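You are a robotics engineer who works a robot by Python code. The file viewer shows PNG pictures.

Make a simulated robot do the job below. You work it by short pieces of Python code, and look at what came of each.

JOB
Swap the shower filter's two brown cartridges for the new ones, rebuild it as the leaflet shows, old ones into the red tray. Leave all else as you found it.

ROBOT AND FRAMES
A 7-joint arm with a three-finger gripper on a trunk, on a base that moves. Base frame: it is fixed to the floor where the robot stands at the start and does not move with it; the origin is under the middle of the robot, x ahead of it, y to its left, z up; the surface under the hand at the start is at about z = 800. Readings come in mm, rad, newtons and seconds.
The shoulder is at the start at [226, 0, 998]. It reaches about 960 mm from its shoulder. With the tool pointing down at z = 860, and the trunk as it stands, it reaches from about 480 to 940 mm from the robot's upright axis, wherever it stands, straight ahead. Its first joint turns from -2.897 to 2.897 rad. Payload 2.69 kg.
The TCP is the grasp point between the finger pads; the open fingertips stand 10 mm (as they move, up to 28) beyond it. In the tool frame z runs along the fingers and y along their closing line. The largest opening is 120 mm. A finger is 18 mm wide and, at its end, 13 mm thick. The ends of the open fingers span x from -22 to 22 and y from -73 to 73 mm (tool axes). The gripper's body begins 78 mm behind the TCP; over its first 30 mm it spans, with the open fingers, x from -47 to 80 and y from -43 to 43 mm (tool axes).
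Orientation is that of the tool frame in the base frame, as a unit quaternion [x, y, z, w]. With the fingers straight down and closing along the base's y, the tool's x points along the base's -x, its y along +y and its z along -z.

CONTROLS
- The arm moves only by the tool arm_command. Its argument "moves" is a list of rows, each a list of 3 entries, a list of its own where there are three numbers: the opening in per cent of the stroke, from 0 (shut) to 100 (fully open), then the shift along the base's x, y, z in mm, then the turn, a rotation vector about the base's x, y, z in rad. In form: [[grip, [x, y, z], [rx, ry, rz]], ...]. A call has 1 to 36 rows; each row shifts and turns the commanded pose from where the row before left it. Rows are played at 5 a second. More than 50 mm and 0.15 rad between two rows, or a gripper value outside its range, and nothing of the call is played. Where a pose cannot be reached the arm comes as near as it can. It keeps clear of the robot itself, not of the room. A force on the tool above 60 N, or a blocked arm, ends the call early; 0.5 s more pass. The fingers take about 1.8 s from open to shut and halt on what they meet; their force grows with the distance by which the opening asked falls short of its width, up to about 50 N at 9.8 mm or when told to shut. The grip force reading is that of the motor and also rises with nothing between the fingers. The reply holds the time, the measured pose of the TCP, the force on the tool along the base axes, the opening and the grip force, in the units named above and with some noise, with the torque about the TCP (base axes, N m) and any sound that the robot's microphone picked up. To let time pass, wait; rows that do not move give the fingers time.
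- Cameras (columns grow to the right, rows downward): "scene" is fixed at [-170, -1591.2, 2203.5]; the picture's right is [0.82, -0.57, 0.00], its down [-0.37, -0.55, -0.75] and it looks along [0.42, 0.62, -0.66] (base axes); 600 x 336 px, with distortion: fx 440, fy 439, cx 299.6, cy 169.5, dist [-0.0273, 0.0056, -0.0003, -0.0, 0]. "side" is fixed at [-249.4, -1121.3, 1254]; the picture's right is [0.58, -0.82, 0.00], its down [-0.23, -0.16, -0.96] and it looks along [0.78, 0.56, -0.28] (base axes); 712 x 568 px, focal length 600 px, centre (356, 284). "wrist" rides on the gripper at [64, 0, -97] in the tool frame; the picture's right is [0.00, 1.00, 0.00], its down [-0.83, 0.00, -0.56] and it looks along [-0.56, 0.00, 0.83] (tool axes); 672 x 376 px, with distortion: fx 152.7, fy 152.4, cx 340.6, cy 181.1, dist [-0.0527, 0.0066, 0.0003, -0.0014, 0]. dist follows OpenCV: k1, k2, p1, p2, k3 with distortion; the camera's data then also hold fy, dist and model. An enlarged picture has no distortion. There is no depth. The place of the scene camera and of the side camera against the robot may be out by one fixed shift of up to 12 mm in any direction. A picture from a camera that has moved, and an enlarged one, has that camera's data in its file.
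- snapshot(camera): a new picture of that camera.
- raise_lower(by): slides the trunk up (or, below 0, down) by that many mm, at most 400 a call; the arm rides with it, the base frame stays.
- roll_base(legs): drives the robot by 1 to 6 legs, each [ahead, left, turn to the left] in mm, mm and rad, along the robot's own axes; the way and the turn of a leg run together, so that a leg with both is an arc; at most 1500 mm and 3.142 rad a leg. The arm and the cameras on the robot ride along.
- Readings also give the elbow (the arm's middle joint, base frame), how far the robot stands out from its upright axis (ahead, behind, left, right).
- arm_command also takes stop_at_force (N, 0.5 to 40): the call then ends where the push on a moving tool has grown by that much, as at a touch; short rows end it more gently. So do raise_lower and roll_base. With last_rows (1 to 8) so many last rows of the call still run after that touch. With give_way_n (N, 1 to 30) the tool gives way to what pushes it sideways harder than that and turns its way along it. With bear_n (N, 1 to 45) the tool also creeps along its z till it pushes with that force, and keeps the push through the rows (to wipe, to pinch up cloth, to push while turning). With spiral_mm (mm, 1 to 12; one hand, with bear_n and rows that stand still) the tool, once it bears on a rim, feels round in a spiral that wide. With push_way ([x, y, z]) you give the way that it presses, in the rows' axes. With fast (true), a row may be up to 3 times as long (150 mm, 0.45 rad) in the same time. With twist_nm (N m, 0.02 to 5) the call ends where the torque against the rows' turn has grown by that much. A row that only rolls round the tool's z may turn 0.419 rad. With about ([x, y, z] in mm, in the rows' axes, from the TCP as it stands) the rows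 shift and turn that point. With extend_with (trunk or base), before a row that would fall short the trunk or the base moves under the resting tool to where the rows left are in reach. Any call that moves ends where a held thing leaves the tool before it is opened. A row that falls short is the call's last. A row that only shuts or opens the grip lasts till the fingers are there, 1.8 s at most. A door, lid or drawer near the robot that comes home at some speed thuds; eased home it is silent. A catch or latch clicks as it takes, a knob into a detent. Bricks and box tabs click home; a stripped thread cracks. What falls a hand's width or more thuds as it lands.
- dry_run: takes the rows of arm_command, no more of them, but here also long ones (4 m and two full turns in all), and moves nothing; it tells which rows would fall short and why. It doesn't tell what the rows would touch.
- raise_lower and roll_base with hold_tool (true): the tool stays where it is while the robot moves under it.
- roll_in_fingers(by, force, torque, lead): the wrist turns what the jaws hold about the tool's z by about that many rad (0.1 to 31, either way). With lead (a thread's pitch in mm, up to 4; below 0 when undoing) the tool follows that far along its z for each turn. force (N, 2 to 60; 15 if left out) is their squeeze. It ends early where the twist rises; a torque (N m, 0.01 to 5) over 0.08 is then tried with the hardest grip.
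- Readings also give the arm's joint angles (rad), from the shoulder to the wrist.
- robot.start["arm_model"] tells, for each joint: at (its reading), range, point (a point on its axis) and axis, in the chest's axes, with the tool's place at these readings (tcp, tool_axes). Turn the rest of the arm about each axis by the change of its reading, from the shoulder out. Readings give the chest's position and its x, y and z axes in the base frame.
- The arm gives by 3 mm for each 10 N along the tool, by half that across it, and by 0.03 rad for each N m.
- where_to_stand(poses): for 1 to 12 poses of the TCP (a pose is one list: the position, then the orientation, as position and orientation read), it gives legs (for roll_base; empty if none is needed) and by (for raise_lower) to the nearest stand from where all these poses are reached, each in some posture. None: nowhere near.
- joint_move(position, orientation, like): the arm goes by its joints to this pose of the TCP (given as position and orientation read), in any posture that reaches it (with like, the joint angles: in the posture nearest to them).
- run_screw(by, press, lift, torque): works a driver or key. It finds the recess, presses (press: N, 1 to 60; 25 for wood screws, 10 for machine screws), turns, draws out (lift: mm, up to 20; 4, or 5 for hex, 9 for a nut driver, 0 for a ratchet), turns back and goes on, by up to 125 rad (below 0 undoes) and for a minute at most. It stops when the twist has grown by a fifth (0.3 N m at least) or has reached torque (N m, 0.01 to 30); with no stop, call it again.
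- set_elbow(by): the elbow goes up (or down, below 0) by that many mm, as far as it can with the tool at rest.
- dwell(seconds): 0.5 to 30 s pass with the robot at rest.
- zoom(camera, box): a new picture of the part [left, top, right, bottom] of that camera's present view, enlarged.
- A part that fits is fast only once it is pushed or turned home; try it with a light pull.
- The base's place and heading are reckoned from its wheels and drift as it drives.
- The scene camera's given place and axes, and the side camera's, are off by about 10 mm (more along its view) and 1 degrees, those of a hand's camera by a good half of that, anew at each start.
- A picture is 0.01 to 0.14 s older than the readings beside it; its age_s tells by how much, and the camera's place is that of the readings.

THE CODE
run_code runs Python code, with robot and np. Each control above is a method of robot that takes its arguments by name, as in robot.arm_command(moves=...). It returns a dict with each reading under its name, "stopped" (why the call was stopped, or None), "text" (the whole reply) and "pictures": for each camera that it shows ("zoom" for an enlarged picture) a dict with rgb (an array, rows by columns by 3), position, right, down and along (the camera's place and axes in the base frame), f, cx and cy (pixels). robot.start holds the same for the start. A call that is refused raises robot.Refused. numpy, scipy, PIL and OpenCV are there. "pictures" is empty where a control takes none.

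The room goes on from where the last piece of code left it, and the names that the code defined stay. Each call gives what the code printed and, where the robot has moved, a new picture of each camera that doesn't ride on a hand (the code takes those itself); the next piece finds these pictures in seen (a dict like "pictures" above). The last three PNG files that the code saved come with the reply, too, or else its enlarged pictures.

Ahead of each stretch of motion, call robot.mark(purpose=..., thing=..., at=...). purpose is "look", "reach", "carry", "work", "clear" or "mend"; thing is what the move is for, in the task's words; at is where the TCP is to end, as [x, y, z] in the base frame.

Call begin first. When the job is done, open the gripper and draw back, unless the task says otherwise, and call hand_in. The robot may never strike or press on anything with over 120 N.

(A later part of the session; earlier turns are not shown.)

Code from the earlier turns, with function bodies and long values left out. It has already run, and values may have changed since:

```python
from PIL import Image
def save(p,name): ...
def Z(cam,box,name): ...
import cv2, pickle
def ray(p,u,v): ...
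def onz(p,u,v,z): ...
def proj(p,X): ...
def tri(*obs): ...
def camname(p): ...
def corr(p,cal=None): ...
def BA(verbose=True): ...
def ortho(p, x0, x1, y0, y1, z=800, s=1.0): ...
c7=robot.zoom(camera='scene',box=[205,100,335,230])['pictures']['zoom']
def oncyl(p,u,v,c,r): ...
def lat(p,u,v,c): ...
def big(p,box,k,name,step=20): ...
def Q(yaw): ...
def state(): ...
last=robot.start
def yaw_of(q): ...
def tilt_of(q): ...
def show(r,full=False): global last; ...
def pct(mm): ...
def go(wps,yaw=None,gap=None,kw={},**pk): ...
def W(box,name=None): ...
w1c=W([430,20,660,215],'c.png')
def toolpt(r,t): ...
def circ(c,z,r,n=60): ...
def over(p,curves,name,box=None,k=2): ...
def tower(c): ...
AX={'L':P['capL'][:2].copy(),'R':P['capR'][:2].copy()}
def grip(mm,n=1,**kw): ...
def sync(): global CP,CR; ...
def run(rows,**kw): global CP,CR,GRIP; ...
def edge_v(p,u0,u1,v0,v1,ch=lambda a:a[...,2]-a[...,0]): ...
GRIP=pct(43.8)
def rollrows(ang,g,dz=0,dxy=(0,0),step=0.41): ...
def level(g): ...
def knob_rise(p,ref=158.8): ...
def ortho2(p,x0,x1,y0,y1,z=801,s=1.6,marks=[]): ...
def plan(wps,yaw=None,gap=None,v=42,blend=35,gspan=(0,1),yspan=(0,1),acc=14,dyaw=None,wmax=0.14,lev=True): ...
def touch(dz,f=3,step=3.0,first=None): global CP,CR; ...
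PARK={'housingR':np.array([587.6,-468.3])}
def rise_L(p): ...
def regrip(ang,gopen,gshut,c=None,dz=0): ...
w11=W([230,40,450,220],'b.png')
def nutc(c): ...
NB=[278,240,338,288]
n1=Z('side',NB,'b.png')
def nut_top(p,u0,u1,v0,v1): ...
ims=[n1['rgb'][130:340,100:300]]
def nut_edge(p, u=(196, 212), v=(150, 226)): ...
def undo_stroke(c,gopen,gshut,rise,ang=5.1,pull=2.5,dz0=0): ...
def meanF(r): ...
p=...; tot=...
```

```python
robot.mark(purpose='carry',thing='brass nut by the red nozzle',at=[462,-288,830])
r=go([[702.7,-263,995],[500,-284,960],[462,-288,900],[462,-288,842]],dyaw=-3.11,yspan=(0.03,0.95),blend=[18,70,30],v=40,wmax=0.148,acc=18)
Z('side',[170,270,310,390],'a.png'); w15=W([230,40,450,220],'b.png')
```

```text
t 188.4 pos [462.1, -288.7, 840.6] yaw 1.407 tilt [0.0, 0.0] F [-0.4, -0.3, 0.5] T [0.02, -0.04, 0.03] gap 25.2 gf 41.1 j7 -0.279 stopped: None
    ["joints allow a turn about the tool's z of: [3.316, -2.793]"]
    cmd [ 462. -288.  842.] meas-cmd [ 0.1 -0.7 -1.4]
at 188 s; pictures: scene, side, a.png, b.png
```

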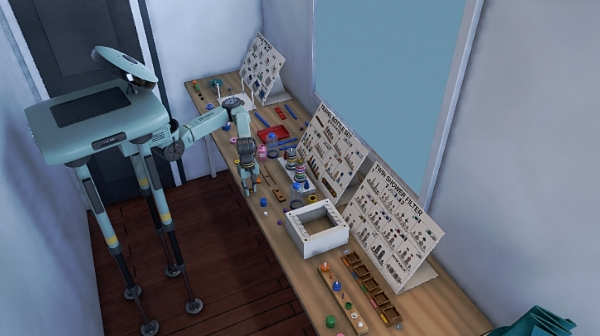

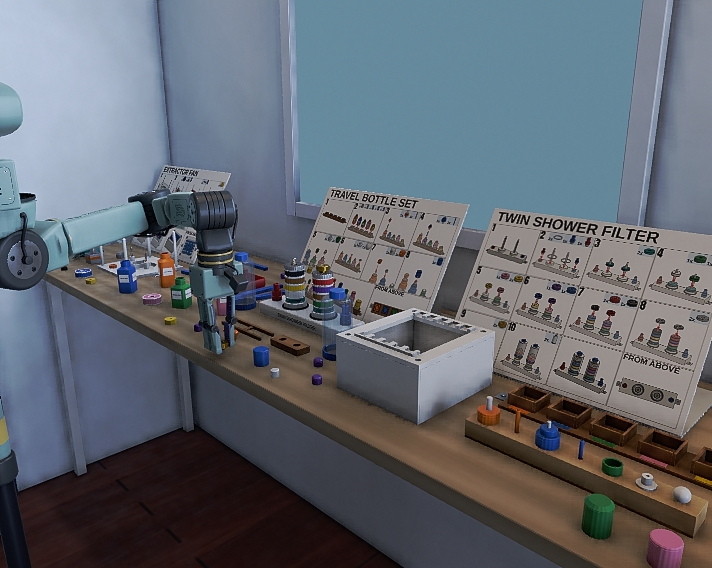

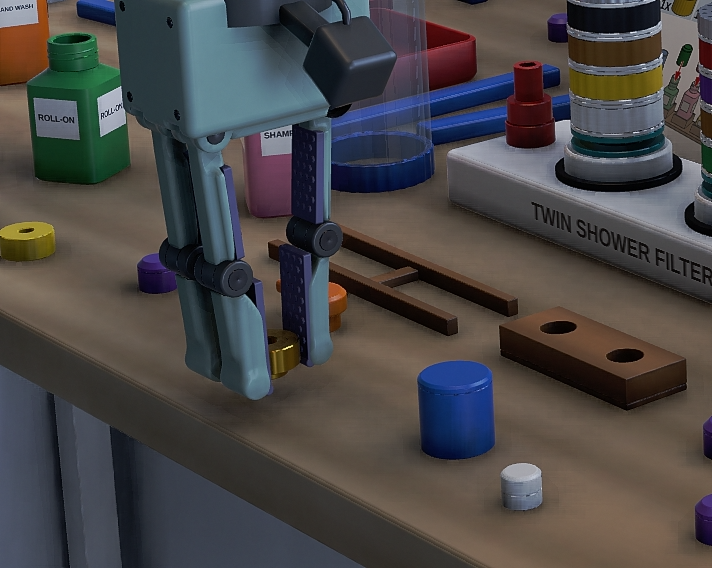

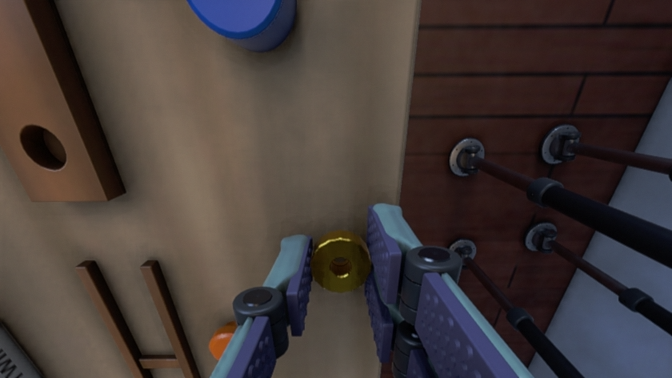

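```python
print(last['elbow'])
r=touch(18,f=3,first=4)
assert r['stopped'] and 826<r['position'][2]<835
robot.mark(purpose='clear',thing='brass nut by the red nozzle',at=[462,-288,880])
grip(38)
PARK['nutL']=np.array(last['position']); wnl=W([290,100,400,200],'c.png')
AX['R']=np.array([687.0,-356.0])
robot.mark(purpose='reach',thing='brass nut by the blue nozzle',at=[687,-356,955])
r=go([[462,-288,900],[560,-316,1003],[*AX['R'],1003],[*AX['R'],975]],gap=39,dyaw=-2.15,yspan=(0.08,0.97),wmax=0.148,blend=[35,50,24],acc=22)
w16=W([270,90,450,190],'a.png')
over(w16,nutc(AX['L'])+nutc(AX['R']),'a.png')
```

```text
[582.3, 49.8, 1031.3]
t 190.2 pos [461.5, -287.6, 829.8] yaw 1.407 tilt [0.0, 0.0] F [0.0, -0.1, 0.7] T [-0.01, -0.06, 0.02] gap 25.2 gf 41.5 j7 -0.279 stopped: stopped in row 6: the force on the tool changed by as much as was asked; the commanded pose now lies on the row's line, as far along as the tool got
    ["joints allow a turn about the tool's z of: [3.142, -2.793]", "stopped in row 6: the force on the tool changed by as much as was asked; the commanded pose now lies on the row's line, as far along as the tool got"]
    cmd [ 461.5 -287.6  829.8] meas-cmd [0. 0. 0.]
t 190.7 pos [461.5, -287.6, 829.8] yaw 1.407 tilt [0.0, 0.0] F [-0.2, -0.3, 0.1] T [0.0, 0.01, -0.01] gap 37.6 gf 0.1 j7 -0.279 stopped: None
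    ['mean force: [-0.08, -0.02, -0.08]', "joints allow a turn about the tool's z of: [3.142, -2.793]"]
    cmd [ 462.  -288.   829.8] meas-cmd [-0.5  0.4  0. ]
t 195.0 pos [685.9, -355.1, 974.5] yaw -0.747 tilt [-0.0022, -0.0056] F [-0.9, 0.2, 0.1] T [0.0, 0.03, -0.01] gap 37.6 gf 0.1 j7 2.566 stopped: None
    ["joints allow a turn about the tool's z of: [0.349, -5.585]"]
    cmd [ 687. -356.  975.] meas-cmd [-1.1  0.9 -0.5]
at 195 s; pictures: scene, side, c.png, a.png
```

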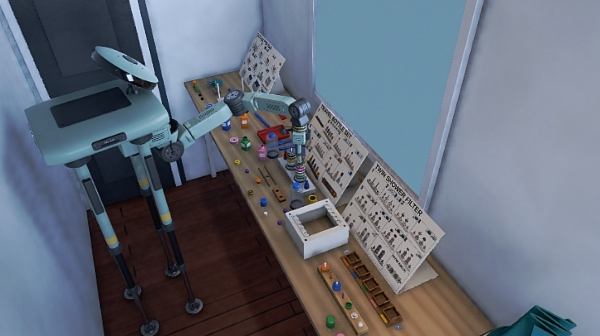

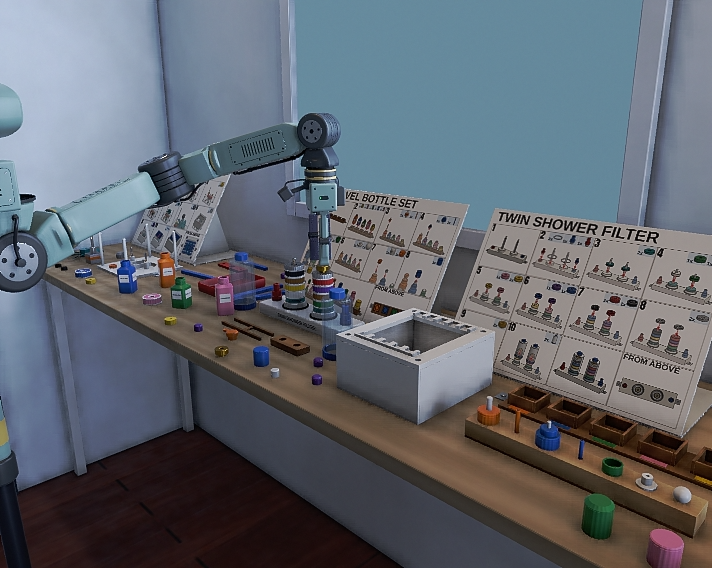

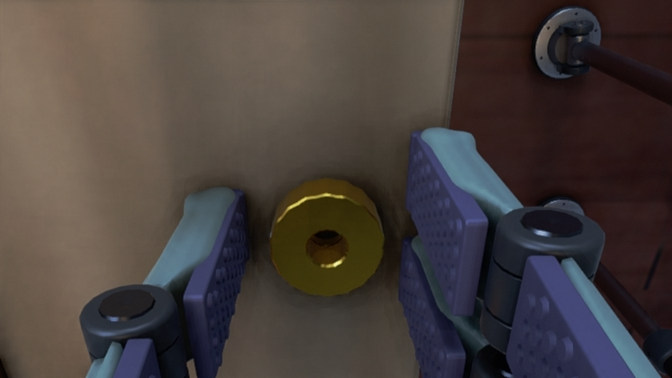

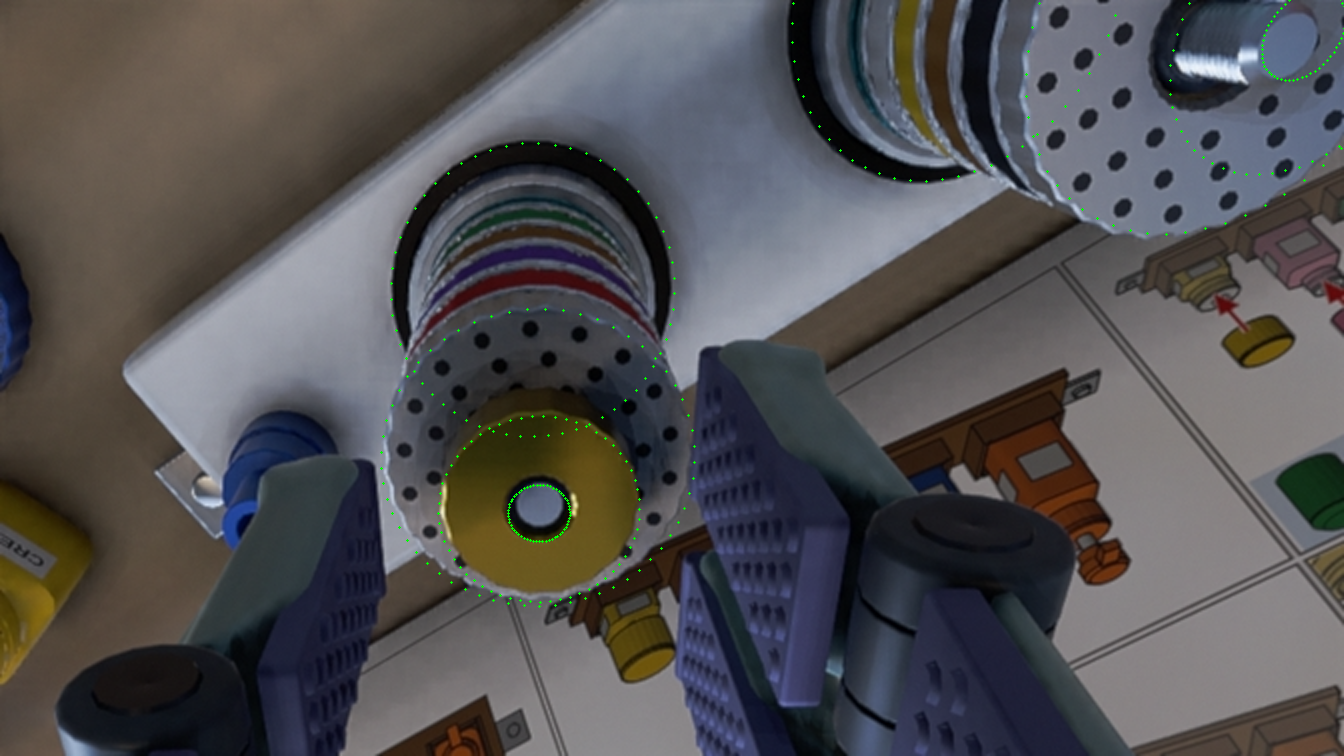

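```python
go([[687.0,-356.0,955.3]],gap=37)
robot.mark(purpose='work',thing='brass nut by the blue nozzle',at=[687,-356,963])
grip(16,1)
r=run(rollrows(5.15,pct(16),dz=1.0),twist_nm=0.9); tot=5.15
for k in range(4):
    if r['stopped']: break
    r=undo_stroke([687.0,-356.0],34,16,1.0,ang=5.15,pull=2.5 if k==3 else 0); tot+=5.15
    p=robot.zoom(camera='side',box=NB)['pictures']['zoom']; print('>>',round(tot,1),nut_edge(p,u=(530,545),v=(240,325)),meanF(r))
save(p,'a.png')
```

```text
t 195.9 pos [686.3, -355.4, 954.9] yaw -0.745 tilt [-0.0033, -0.003] F [0.0, -1.0, -0.2] T [0.0, 0.02, -0.01] gap 37.6 gf 0.2 j7 2.553 stopped: None
    ["joints allow a turn about the tool's z of: [0.349, -5.585]"]
    cmd [ 687.  -356.   955.3] meas-cmd [-0.7  0.6 -0.4]
t 196.9 pos [686.8, -355.2, 954.4] yaw -0.745 tilt [-0.004, -0.0049] F [-0.7, -1.2, 0.3] T [-0.04, 0.02, 0.07] gap 25.2 gf 38.5 j7 2.55 stopped: None
    ['mean force: [-0.24, -0.47, -0.22]', "joints allow a turn about the tool's z of: [0.349, -5.585]"]
    cmd [ 687.  -356.   955.3] meas-cmd [-0.2  0.8 -0.9]
t 200.2 pos [687.1, -355.5, 955.3] yaw -1.880 tilt [-0.004, 0.0021] F [1.6, 2.2, 0.2] T [-0.02, -0.02, -0.02] gap 25.0 gf 38.6 j7 -2.538 stopped: None
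    ["joints allow a turn about the tool's z of: [5.585, -0.524]"]
    cmd [ 687.  -356.   956.3] meas-cmd [ 0.1  0.5 -1. ]
t 204.9 pos [686.9, -356.9, 954.9] yaw -0.745 tilt [0.0004, -0.0045] F [0.1, 1.6, 0.0] T [0.01, -0.01, 0.02] gap 25.0 gf 40.0 j7 2.548 stopped: None
    ["joints allow a turn about the tool's z of: [0.349, -5.585]"]
    cmd [ 687.  -356.   956.3] meas-cmd [-0.1 -0.9 -1.4]
t 208.2 pos [688.0, -356.4, 957.0] yaw -1.875 tilt [-0.0008, 0.0044] F [-0.1, 0.4, -1.1] T [-0.01, -0.01, 0.02] gap 25.0 gf 38.7 j7 -2.559 stopped: None
    ["joints allow a turn about the tool's z of: [5.585, -0.524]"]
    cmd [ 687.  -356.   957.3] meas-cmd [ 1.  -0.4 -0.3]
>> 10.3 303.4 [-0.1  0.4 -1.1]
t 212.9 pos [687.0, -356.3, 957.2] yaw -0.745 tilt [-0.0052, -0.0023] F [2.0, 0.9, -0.1] T [0.02, 0.0, -0.04] gap 25.0 gf 41.6 j7 2.545 stopped: None
    ["joints allow a turn about the tool's z of: [0.349, -5.585]"]
    cmd [ 687.  -356.   957.3] meas-cmd [ 0.  -0.3 -0.1]
t 216.1 pos [686.5, -355.8, 957.0] yaw -1.879 tilt [0.0004, 0.0028] F [1.1, 2.1, -1.4] T [0.04, -0.03, -0.02] gap 25.0 gf 39.9 j7 -2.552 stopped: None
    ["joints allow a turn about the tool's z of: [5.585, -0.524]"]
    cmd [ 687.  -356.   958.3] meas-cmd [-0.5  0.2 -1.3]
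>> 15.5 298.1 [ 1.1  2.1 -1.4]
t 221.3 pos [686.5, -355.9, 958.8] yaw -0.743 tilt [-0.0026, -0.0011] F [-2.0, 0.1, -0.3] T [-0.04, 0.02, 0.02] gap 25.3 gf 36.3 j7 2.552 stopped: None
    ["joints allow a turn about the tool's z of: [0.349, -5.585]"]
    cmd [ 687.  -356.   958.3] meas-cmd [-0.5  0.1  0.5]
t 224.5 pos [687.4, -354.8, 958.0] yaw -1.877 tilt [0.0048, 0.0035] F [3.0, -0.2, -0.2] T [0.0, -0.03, -0.02] gap 25.3 gf 36.1 j7 -2.559 stopped: None
    ["joints allow a turn about the tool's z of: [5.585, -0.524]"]
    cmd [ 687.  -356.   959.3] meas-cmd [ 0.4  1.2 -1.3]
>> 20.6 292.1 [ 3.  -0.2 -0.2]
t 229.3 pos [687.4, -355.2, 959.6] yaw -0.745 tilt [0.0011, -0.0026] F [0.6, 0.9, -1.2] T [0.01, -0.01, 0.01] gap 25.3 gf 40.5 j7 2.555 stopped: None
    ["joints allow a turn about the tool's z of: [0.349, -5.585]"]
    cmd [ 687.  -356.   959.3] meas-cmd [0.4 0.8 0.3]
t 232.8 pos [686.2, -355.3, 964.1] yaw -1.879 tilt [0.0, 0.0] F [0.3, 0.4, 0.4] T [0.0, 0.0, 0.0] gap 25.3 gf 39.9 j7 -2.548 stopped: None
    ['mean force: [0.2, 0.33, -0.31]', "joints allow a turn about the tool's z of: [5.585, -0.524]"]
    cmd [ 687.  -356.   962.8] meas-cmd [-0.8  0.7  1.3]
>> 25.8 272.1 [ 0.2  0.3 -0.3]
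at 233 s; pictures: scene, side, a.png
```

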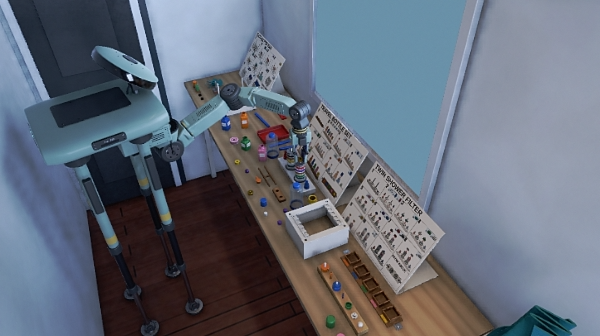

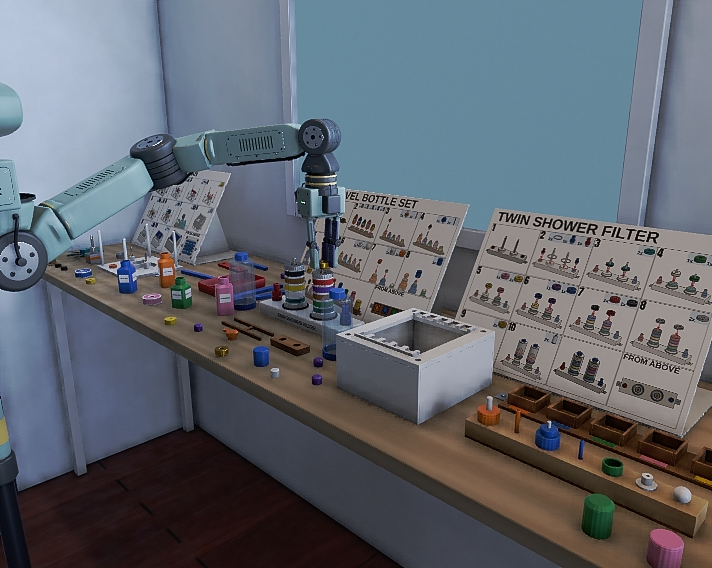

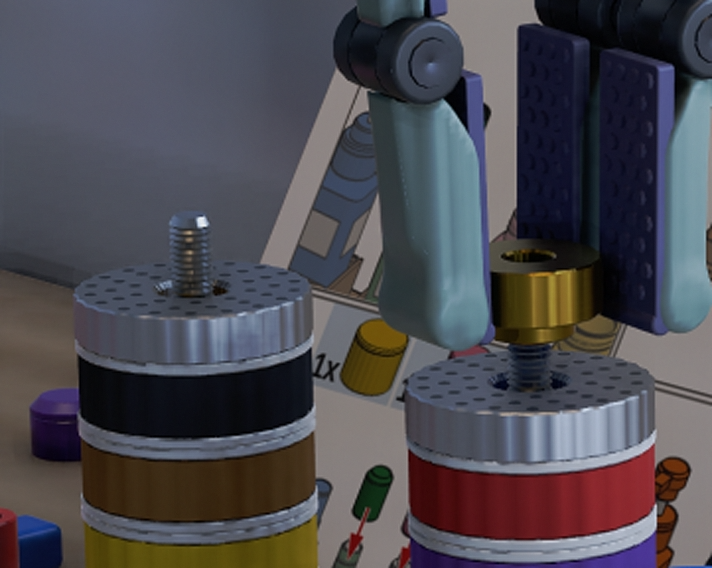

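```python
robot.mark(purpose='carry',thing='brass nut by the blue nozzle',at=[455,-335,832])
r=go([[686.8,-355.8,996],[495,-338,965],[455,-335,905],[455,-335,843]],dyaw=-2.995,yspan=(0.03,0.93),blend=[18,70,30],v=40,wmax=0.148,acc=18)
w17=W([230,40,450,220],'b.png')
r=touch(18,f=3,first=4)
assert r['stopped'] and 826<r['position'][2]<836
robot.mark(purpose='clear',thing='brass nut by the blue nozzle',at=[455,-335,880])
grip(38)
PARK['nutR']=np.array(last['position']); wnr=W([290,100,400,200],'c.png')
Z('side',[190,290,300,390],'a.png')
```

```text
t 238.2 pos [454.5, -334.9, 843.9] yaw 1.411 tilt [0.0072, 0.0008] F [-0.2, -0.5, 0.0] T [-0.01, 0.02, 0.01] gap 25.3 gf 39.9 j7 -0.311 stopped: None
    ["joints allow a turn about the tool's z of: [3.316, -2.793]"]
    cmd [ 455. -335.  843.] meas-cmd [-0.5  0.1  0.9]
t 240.0 pos [455.5, -334.4, 830.0] yaw 1.411 tilt [0.0069, -0.002] F [-0.1, 0.3, 0.2] T [0.01, -0.01, 0.01] gap 25.3 gf 40.5 j7 -0.311 stopped: stopped in row 6: the force on the tool changed by as much as was asked; the commanded pose now lies on the row's line, as far along as the tool got
    ["joints allow a turn about the tool's z of: [3.316, -2.793]", "stopped in row 6: the force on the tool changed by as much as was asked; the commanded pose now lies on the row's line, as far along as the tool got"]
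    cmd [ 455.5 -334.4  830. ] meas-cmd [0. 0. 0.]
t 240.8 pos [455.3, -334.7, 830.0] yaw 1.411 tilt [0.0043, 0.0011] F [0.1, 0.2, -0.7] T [0.0, 0.02, 0.02] gap 37.6 gf 0.1 j7 -0.312 stopped: None
    ['mean force: [-0.16, -0.42, 0.29]', "joints allow a turn about the tool's z of: [3.316, -2.793]"]
    cmd [ 455. -335.  830.] meas-cmd [0.3 0.3 0. ]
at 241 s; pictures: scene, side, b.png, c.png, a.png
```

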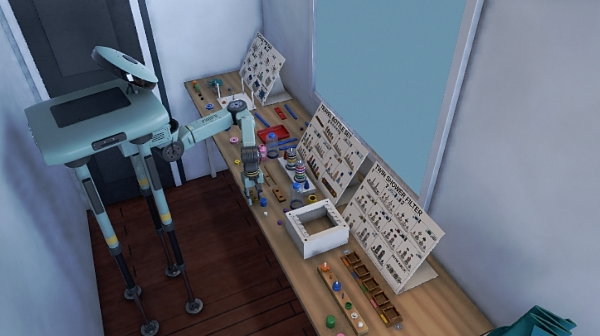

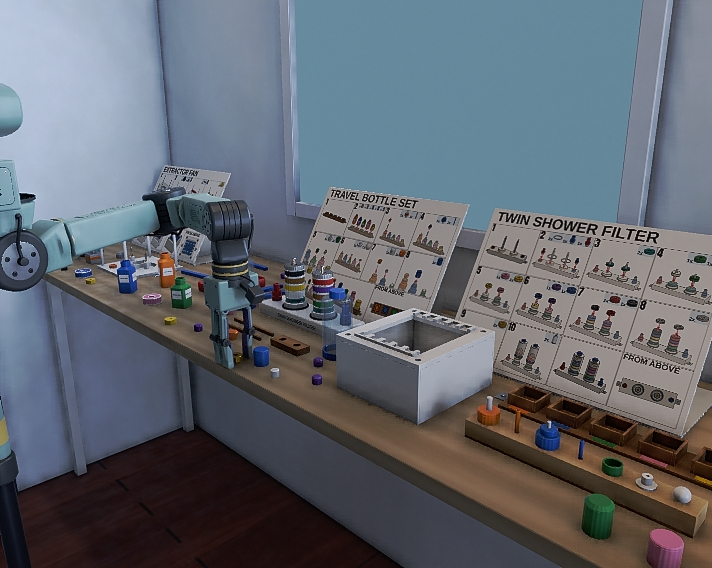

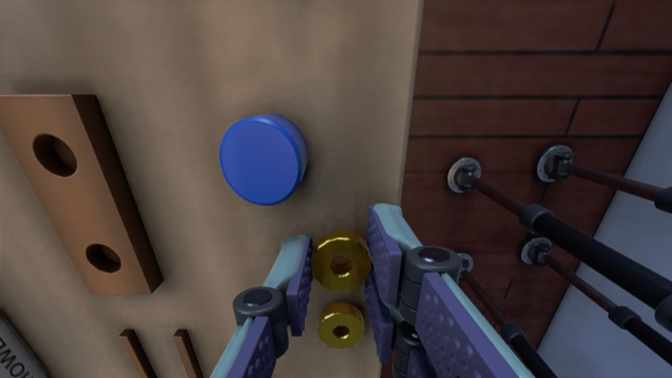

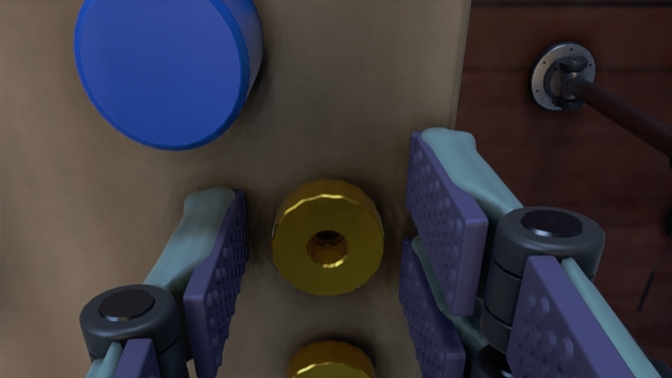

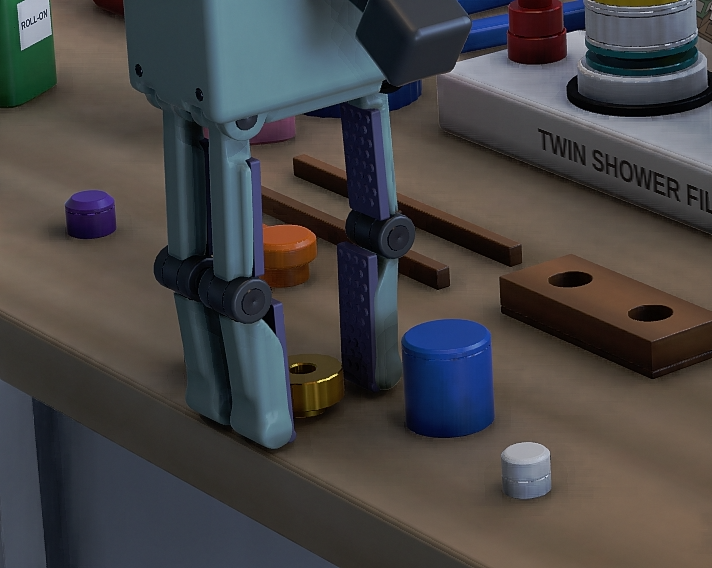

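```python
robot.mark(purpose='reach',thing='strainer, red and purple cartridges',at=[687,-355.8,914.5])
r=go([[455,-335,905],[560,-345,995],[687,-355.8,995],[687,-355.8,914.5]],gap=58,gspan=(0.15,0.6),dyaw=-1.57,yspan=(0.1,0.8),wmax=0.148,blend=[35,50,28],acc=16)
s20=Z('side',[290,245,360,315],'a.png'); w18=W([270,110,420,230],'b.png')
over(w18,[circ(AX['R'],925,22),circ(AX['R'],939,3.2)],'b.png')
```

```text
t 244.8 pos [688.8, -355.8, 914.2] yaw -0.162 tilt [-0.0002, -0.002] F [-0.4, 0.6, 0.1] T [0.0, 0.03, -0.01] gap 57.0 gf 0.1 j7 1.946 stopped: None
    ["joints allow a turn about the tool's z of: [1.047, -5.061]"]
    cmd [ 687.  -355.8  914.5] meas-cmd [ 1.8 -0.  -0.3]
at 245 s; pictures: scene, side, a.png, b.png
```

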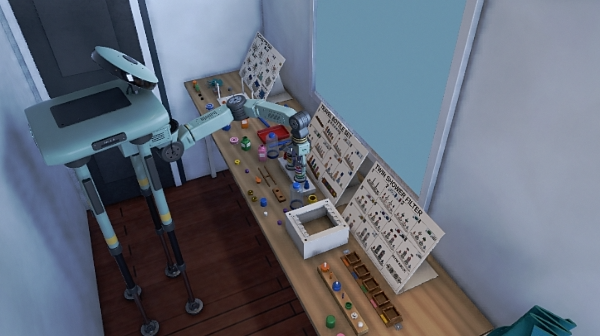

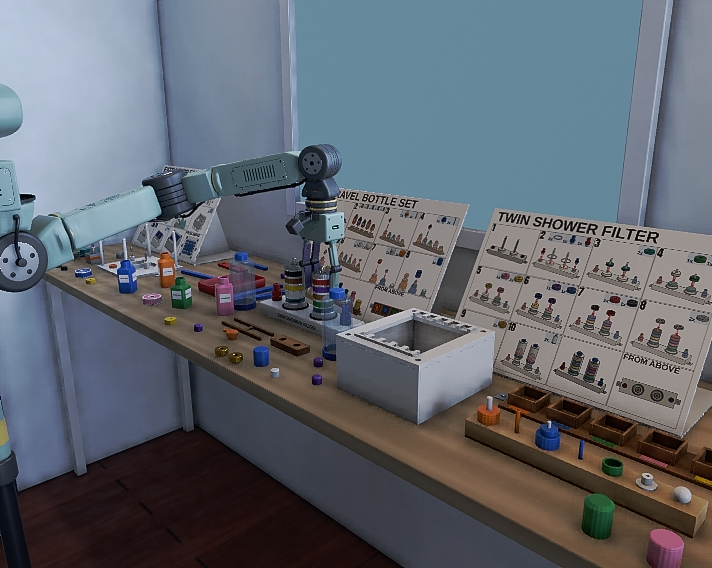

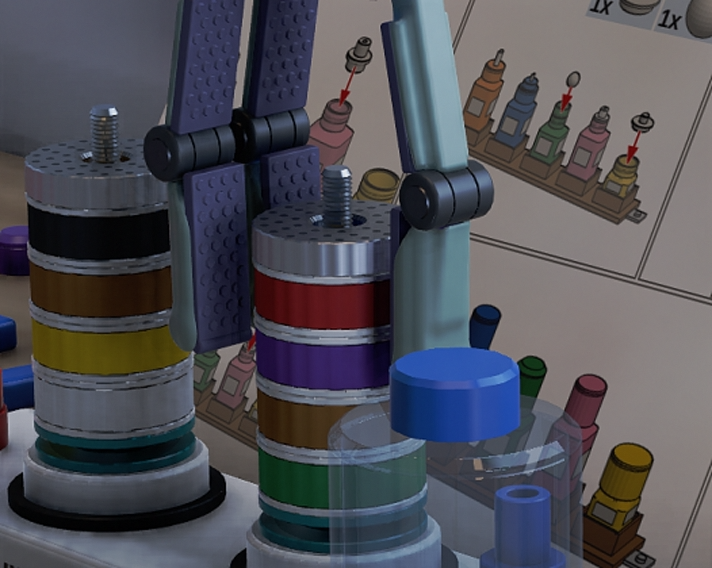

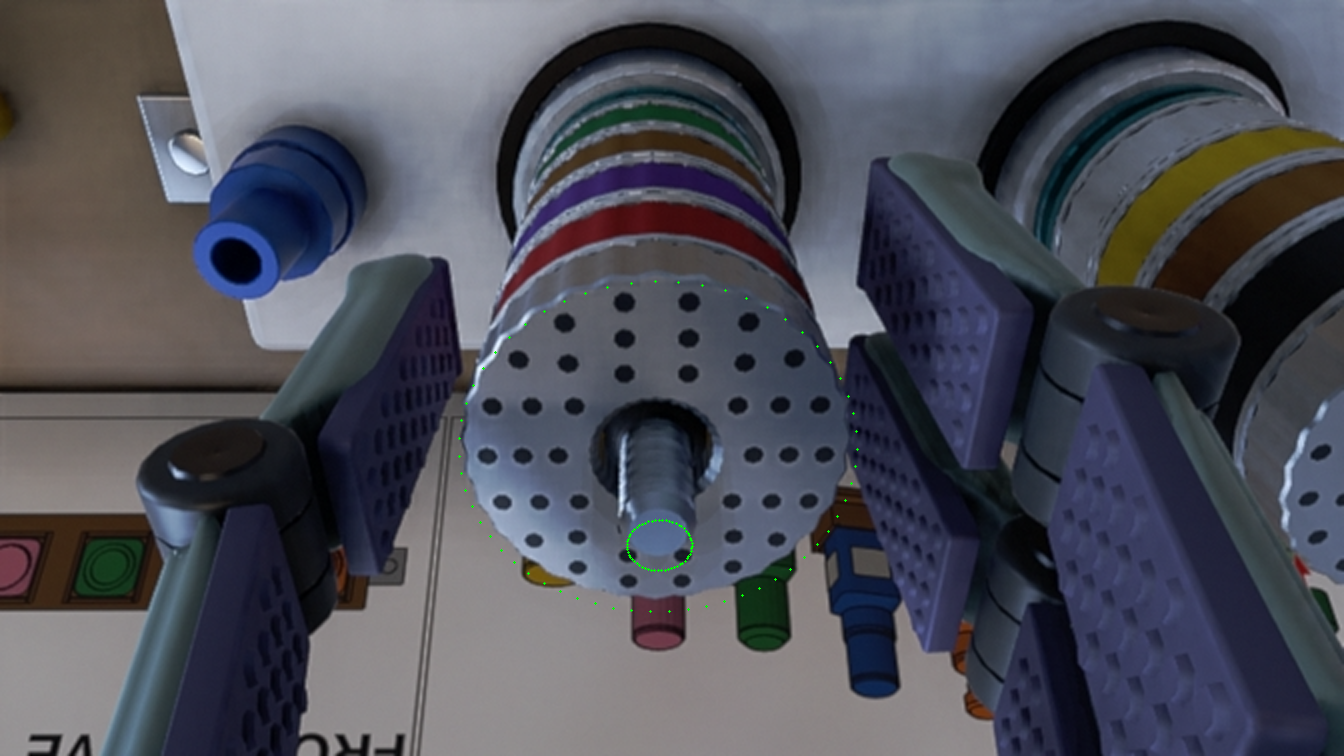

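```python
X=toolpt(last,[13,29,27]); print('tip',X,lat(s20,222,347,X[:2]))
print('purple/brown',oncyl(s20,325,393,AX['R'],22))
r=run([[pct(50),[-0.8,0,0],[0,0,0]],[pct(36),[0,0,0],[0,0,0]],[pct(36),[0,0,0],[0,0,0]]])
w19=W([270,110,420,230],'b.png')
robot.mark(purpose='carry',thing='strainer, red and purple cartridges',at=[480,-210,832])
r=run([[GRIP,[0,0,4],[0,0,0]]]*4,stop_at_force=8)
s21=Z('side',[290,245,360,315],'a.png')
```

```text
tip [ 680.6 -325.1  887.1] (-2.2, 887.5)
purple/brown [ 667.8 -366.7  885.5]
t 246.2 pos [685.9, -355.8, 914.6] yaw -0.162 tilt [-0.0003, -0.004] F [0.0, -1.7, 0.3] T [-0.03, 0.02, -0.02] gap 43.1 gf 30.2 j7 1.943 stopped: None
    ['mean force: [-0.46, -0.33, 0.18]', "joints allow a turn about the tool's z of: [1.047, -5.061]"]
    cmd [ 686.2 -355.8  914.5] meas-cmd [-0.3 -0.   0.1]
t 247.4 pos [687.3, -355.0, 932.3] yaw -0.162 tilt [-0.0003, -0.004] F [0.4, -0.1, -0.9] T [0.0, -0.01, 0.0] gap 43.1 gf 29.3 j7 1.951 stopped: None
    ["joints allow a turn about the tool's z of: [1.047, -5.061]"]
    cmd [ 686.2 -355.8  930.5] meas-cmd [1.1 0.8 1.8]
at 247 s; pictures: scene, side, b.png, a.png
```

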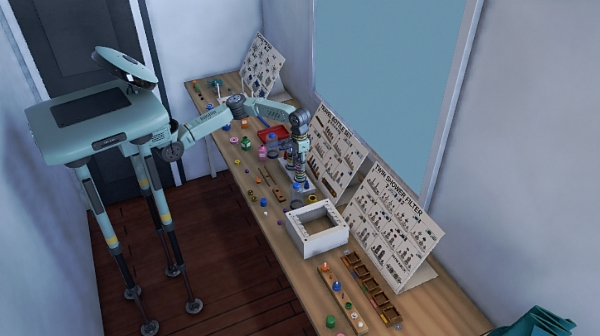

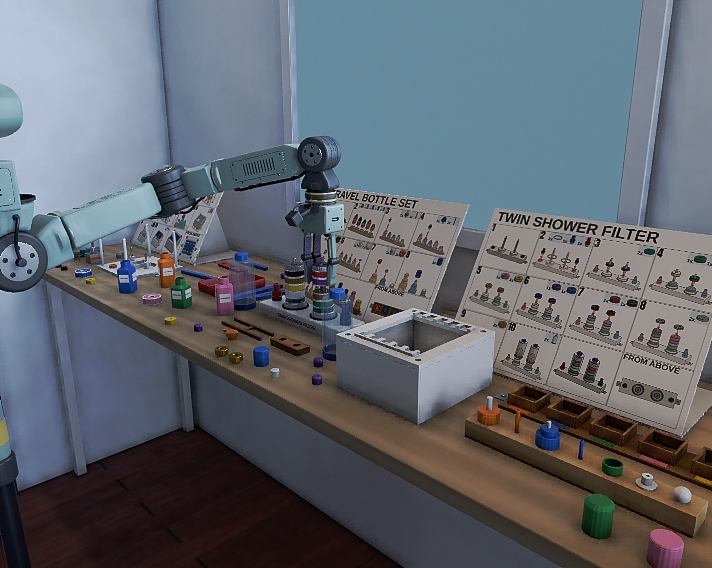

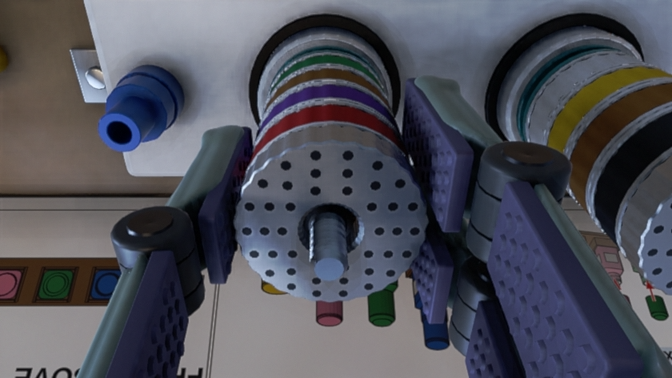

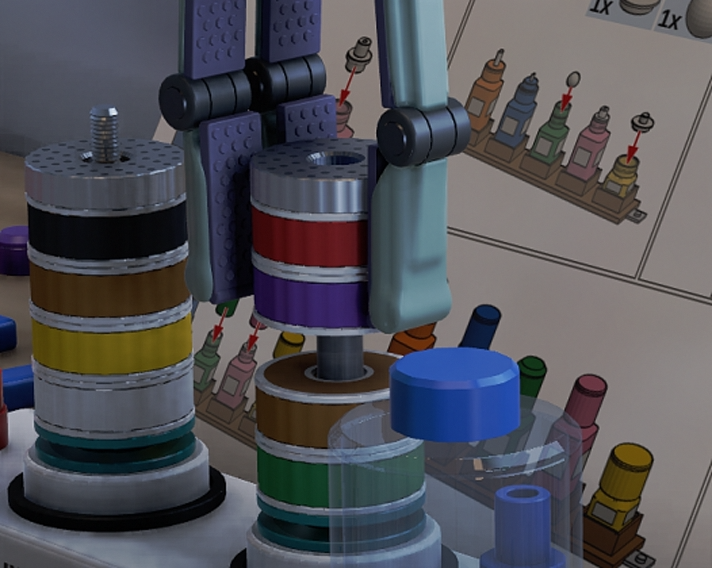

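```python
r=go([[686.6,-355.6,1005],[520,-238,975],[480,-210,910],[480,-210,843]],blend=[22,60,30],v=36,acc=11)
w20=W([230,40,450,220],'b.png'); Z('side',[150,260,290,380],'a.png')
```

```text
t 250.7 pos [481.0, -209.3, 843.1] yaw -0.162 tilt [-0.0002, -0.002] F [0.1, -0.3, -0.7] T [0.0, 0.0, -0.01] gap 43.1 gf 29.8 j7 1.443 stopped: None
    ["joints allow a turn about the tool's z of: [1.571, -4.538]"]
    cmd [ 480. -210.  843.] meas-cmd [1.  0.7 0.1]
at 251 s; pictures: scene, side, b.png, a.png
```

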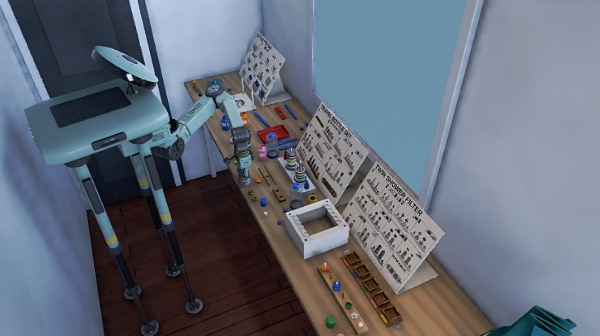

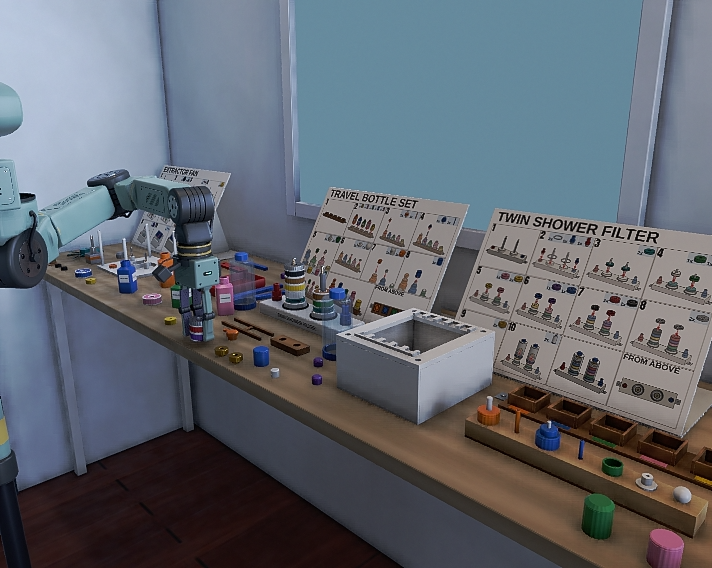

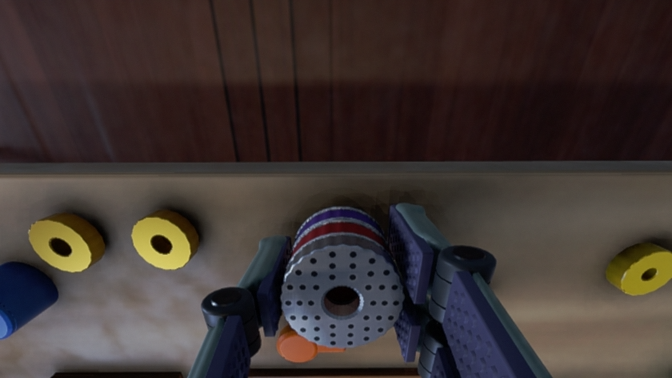

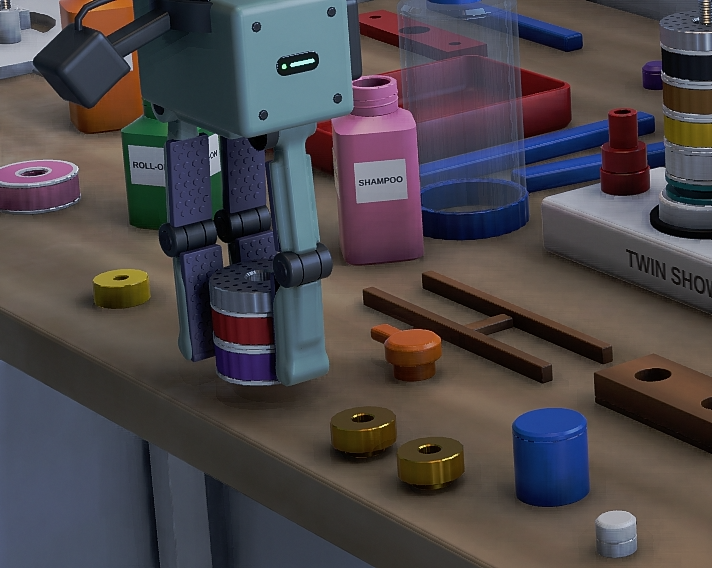

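```python
print(last['elbow'])
r=touch(19,f=3,first=5)
assert r['stopped'] and 826<r['position'][2]<836
robot.mark(purpose='clear',thing='strainer, red and purple cartridges',at=[480,-210,905])
grip(56)
PARK['stackR']=np.array(last['position']); wsr=W([270,110,420,230],'c.png')
robot.mark(purpose='reach',thing='strainer and black cartridge',at=[702.6,-262.9,931])
r=go([[480,-210,925],[580,-234,995],[702.2,-262.9,995],[702.2,-262.9,931]],gap=57,blend=[35,50,28])
s22=Z('side',[265,240,335,310],'a.png'); w21=W([270,110,420,230],'b.png')
X=toolpt(last,[13,29,27]); print('tip',X)
```

```text
[548.6, 146.8, 1063.7]
t 252.3 pos [480.6, -210.4, 830.6] yaw -0.162 tilt [0.0017, -0.0041] F [-0.2, 0.2, 0.3] T [-0.01, -0.01, 0.02] gap 43.1 gf 29.8 j7 1.44 stopped: stopped in row 6: the force on the tool changed by as much as was asked; the commanded pose now lies on the row's line, as far along as the tool got
    ["joints allow a turn about the tool's z of: [1.571, -4.538]", "stopped in row 6: the force on the tool changed by as much as was asked; the commanded pose now lies on the row's line, as far along as the tool got"]
    cmd [ 480.6 -210.4  830.6] meas-cmd [0. 0. 0.]
t 253.1 pos [480.6, -210.4, 830.6] yaw -0.162 tilt [-0.0003, -0.004] F [0.0, 0.2, -1.2] T [0.02, -0.03, 0.0] gap 56.0 gf 0.1 j7 1.44 stopped: None
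    ['mean force: [-0.23, 0.0, -0.09]', "joints allow a turn about the tool's z of: [1.571, -4.538]"]
    cmd [ 480.  -210.   830.6] meas-cmd [ 0.6 -0.4  0. ]
t 256.1 pos [701.5, -263.5, 931.3] yaw -0.162 tilt [-0.0002, -0.002] F [-0.4, 0.0, 0.2] T [0.0, -0.02, 0.01] gap 56.0 gf 0.1 j7 2.016 stopped: None
    ["joints allow a turn about the tool's z of: [0.873, -5.061]"]
    cmd [ 702.2 -262.9  931. ] meas-cmd [-0.7 -0.6  0.3]
tip [ 693.3 -232.8  904.2]
at 256 s; pictures: scene, side, c.png, a.png, b.png
```

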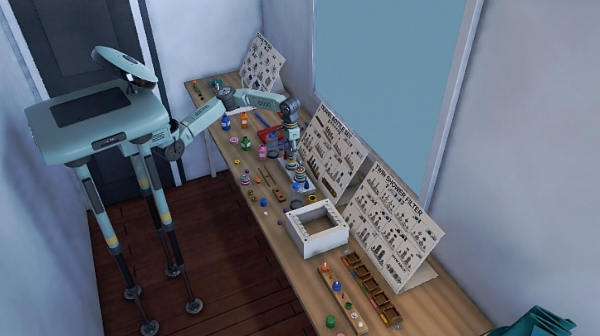

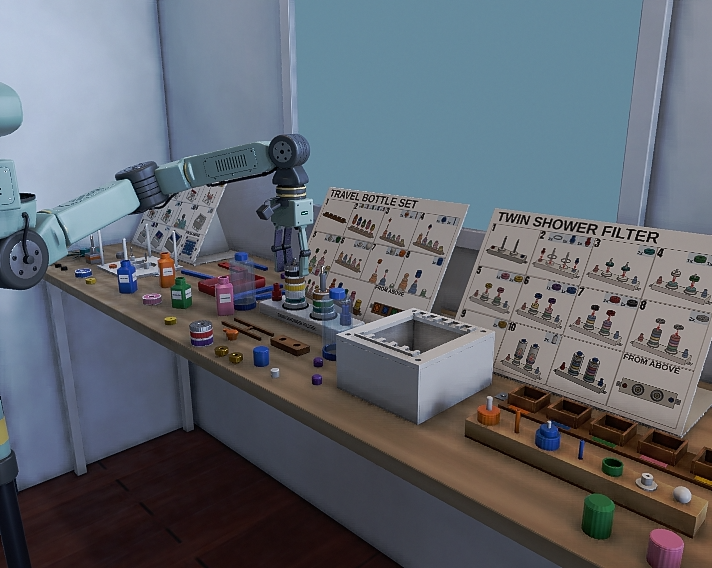

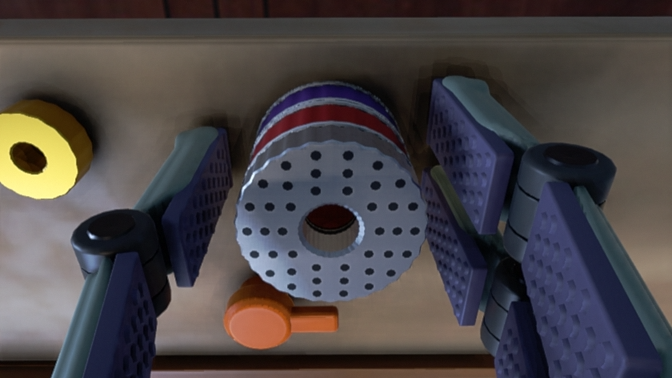

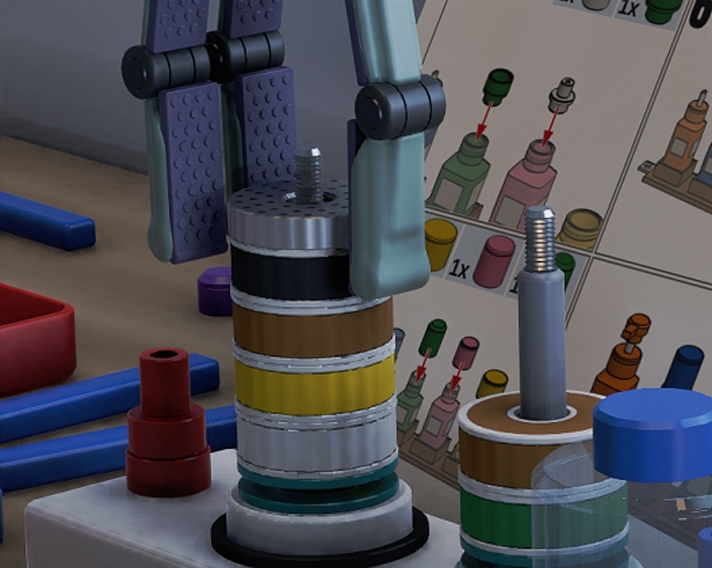

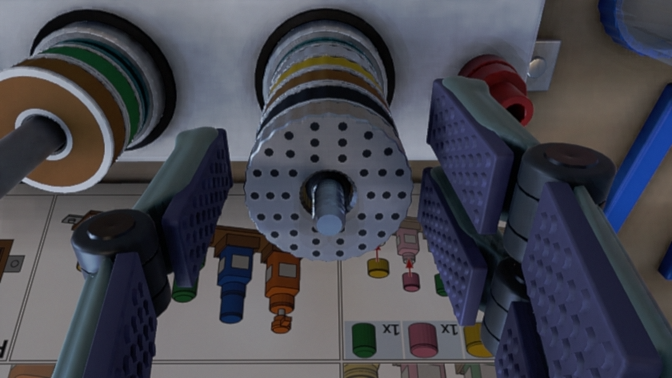

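```python
r=run([[pct(36),[0.3,0.2,0],[0,0,0]],[pct(36),[0,0,0],[0,0,0]]])
w22=W([270,110,420,230])
robot.mark(purpose='carry',thing='strainer and black cartridge',at=[562,-103,831])
r=run([[GRIP,[0,0,5],[0,0,0]]]*2,stop_at_force=8)
assert not r['stopped']
s23=Z('side',[265,240,335,310],'c.png')
r=go([[702.5,-262.8,1005],[585,-135,985],[562,-103,925],[562,-103,843]],blend=[22,55,30],v=36,acc=11)
w23=W([230,40,450,220],'b.png'); Z('side',[130,240,270,360],'a.png')
```

```text
t 257.2 pos [701.5, -263.5, 931.3] yaw -0.162 tilt [-0.0003, -0.004] F [-0.3, 0.2, -0.5] T [0.01, 0.0, -0.02] gap 43.5 gf 30.8 j7 2.016 stopped: None
    ["joints allow a turn about the tool's z of: [0.873, -5.061]"]
    cmd [ 702.5 -262.7  931. ] meas-cmd [-1.  -0.8  0.3]
t 258.0 pos [702.7, -262.4, 940.7] yaw -0.162 tilt [-0.0003, -0.004] F [-0.7, 0.5, -1.3] T [-0.01, 0.01, -0.02] gap 43.5 gf 30.6 j7 2.021 stopped: None
    ["joints allow a turn about the tool's z of: [0.873, -5.061]"]
    cmd [ 702.5 -262.7  941. ] meas-cmd [ 0.2  0.3 -0.3]
t 261.1 pos [563.9, -103.7, 841.4] yaw -0.162 tilt [-0.0002, -0.002] F [0.1, -0.4, -0.5] T [-0.01, 0.03, -0.02] gap 43.5 gf 31.0 j7 1.857 stopped: None
    ["joints allow a turn about the tool's z of: [1.047, -4.887]"]
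    cmd [ 562. -103.  843.] meas-cmd [ 1.9 -0.7 -1.6]
at 261 s; pictures: scene, side, c.png, b.png, a.png
```

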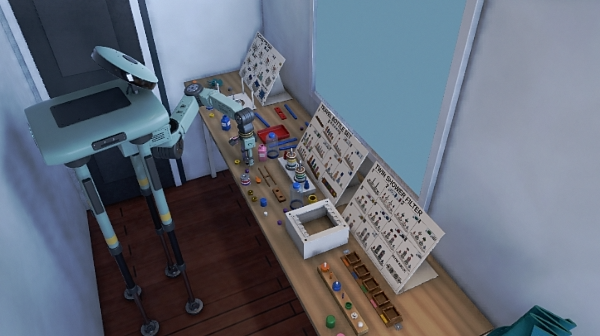

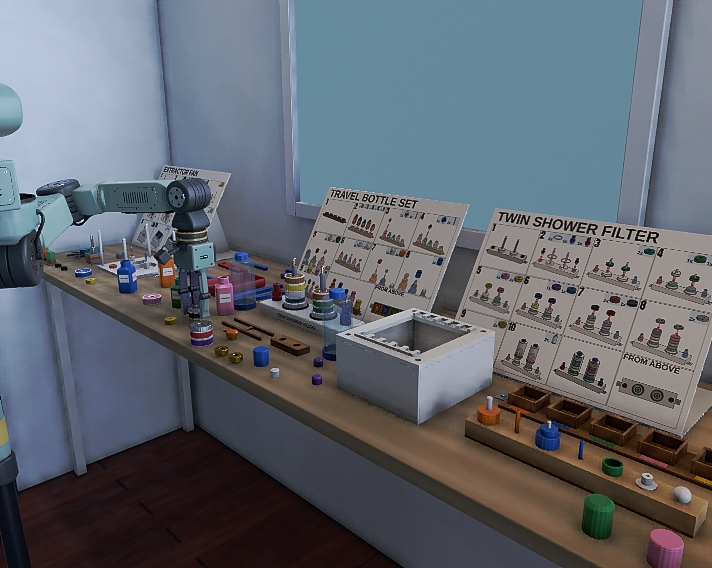

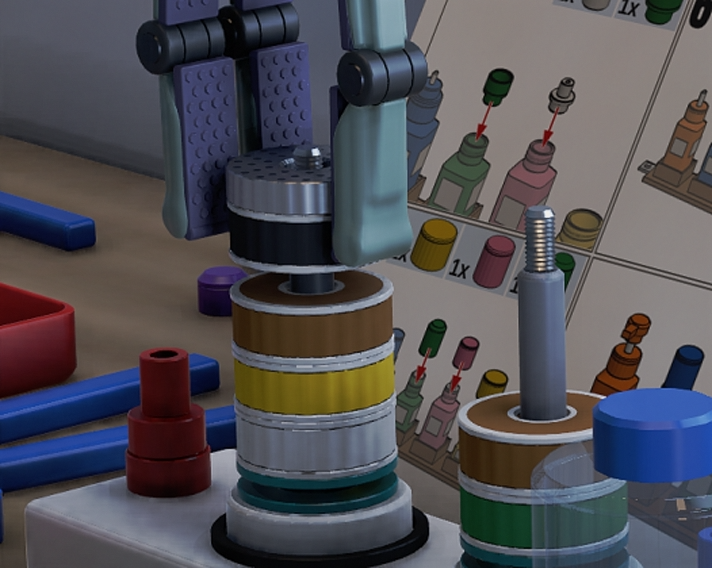

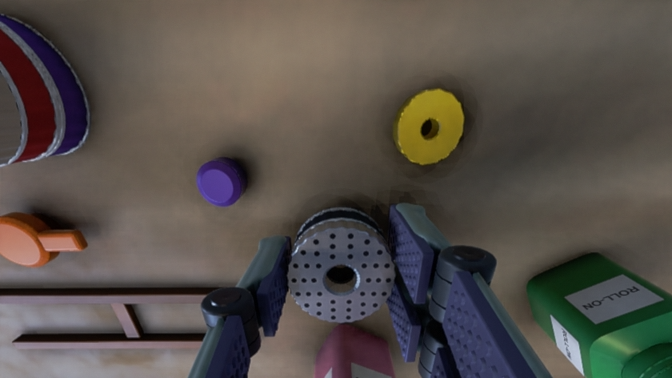

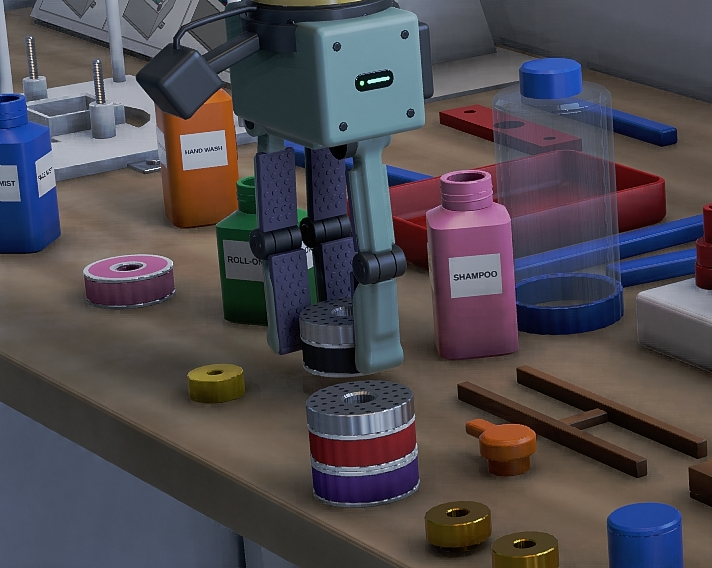

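```python
r=touch(17,f=3,first=3)
assert r['stopped'] and 826<r['position'][2]<836
robot.mark(purpose='clear',thing='strainer and black cartridge',at=[562,-103,905])
grip(56)
PARK['stackL']=np.array(last['position']); wsl=W([270,110,420,230])
c8=Z('scene',[240,105,310,160],'a.png')
Image.fromarray(np.hstack([ortho2(w11,680,900,-70,130,z=z,s=2.5) for z in (803,825)])).save('b.png')
Image.fromarray(np.hstack([ortho2(p_,680,900,-70,130,z=825,s=2.5) for p_ in (w1c,c7)])).save('c.png')
```

```text
t 262.8 pos [561.9, -101.7, 832.5] yaw -0.162 tilt [-0.0003, -0.004] F [0.0, -0.1, -0.1] T [0.01, -0.03, 0.01] gap 43.5 gf 30.6 j7 1.855 stopped: stopped in row 6: the force on the tool changed by as much as was asked; the commanded pose now lies on the row's line, as far along as the tool got
    ["joints allow a turn about the tool's z of: [1.047, -4.887]", "stopped in row 6: the force on the tool changed by as much as was asked; the commanded pose now lies on the row's line, as far along as the tool got"]
    cmd [ 561.9 -101.7  832.5] meas-cmd [0. 0. 0.]
t 263.6 pos [561.9, -101.7, 832.5] yaw -0.162 tilt [-0.0003, -0.004] F [0.0, 0.3, -0.4] T [0.03, -0.01, 0.02] gap 56.3 gf 0.1 j7 1.855 stopped: None
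    ['mean force: [0.25, 0.14, 0.23]', "joints allow a turn about the tool's z of: [1.047, -4.887]"]
    cmd [ 562.  -103.   832.5] meas-cmd [-0.1  1.3  0. ]
at 264 s; pictures: scene, side, a.png, b.png, c.png
```

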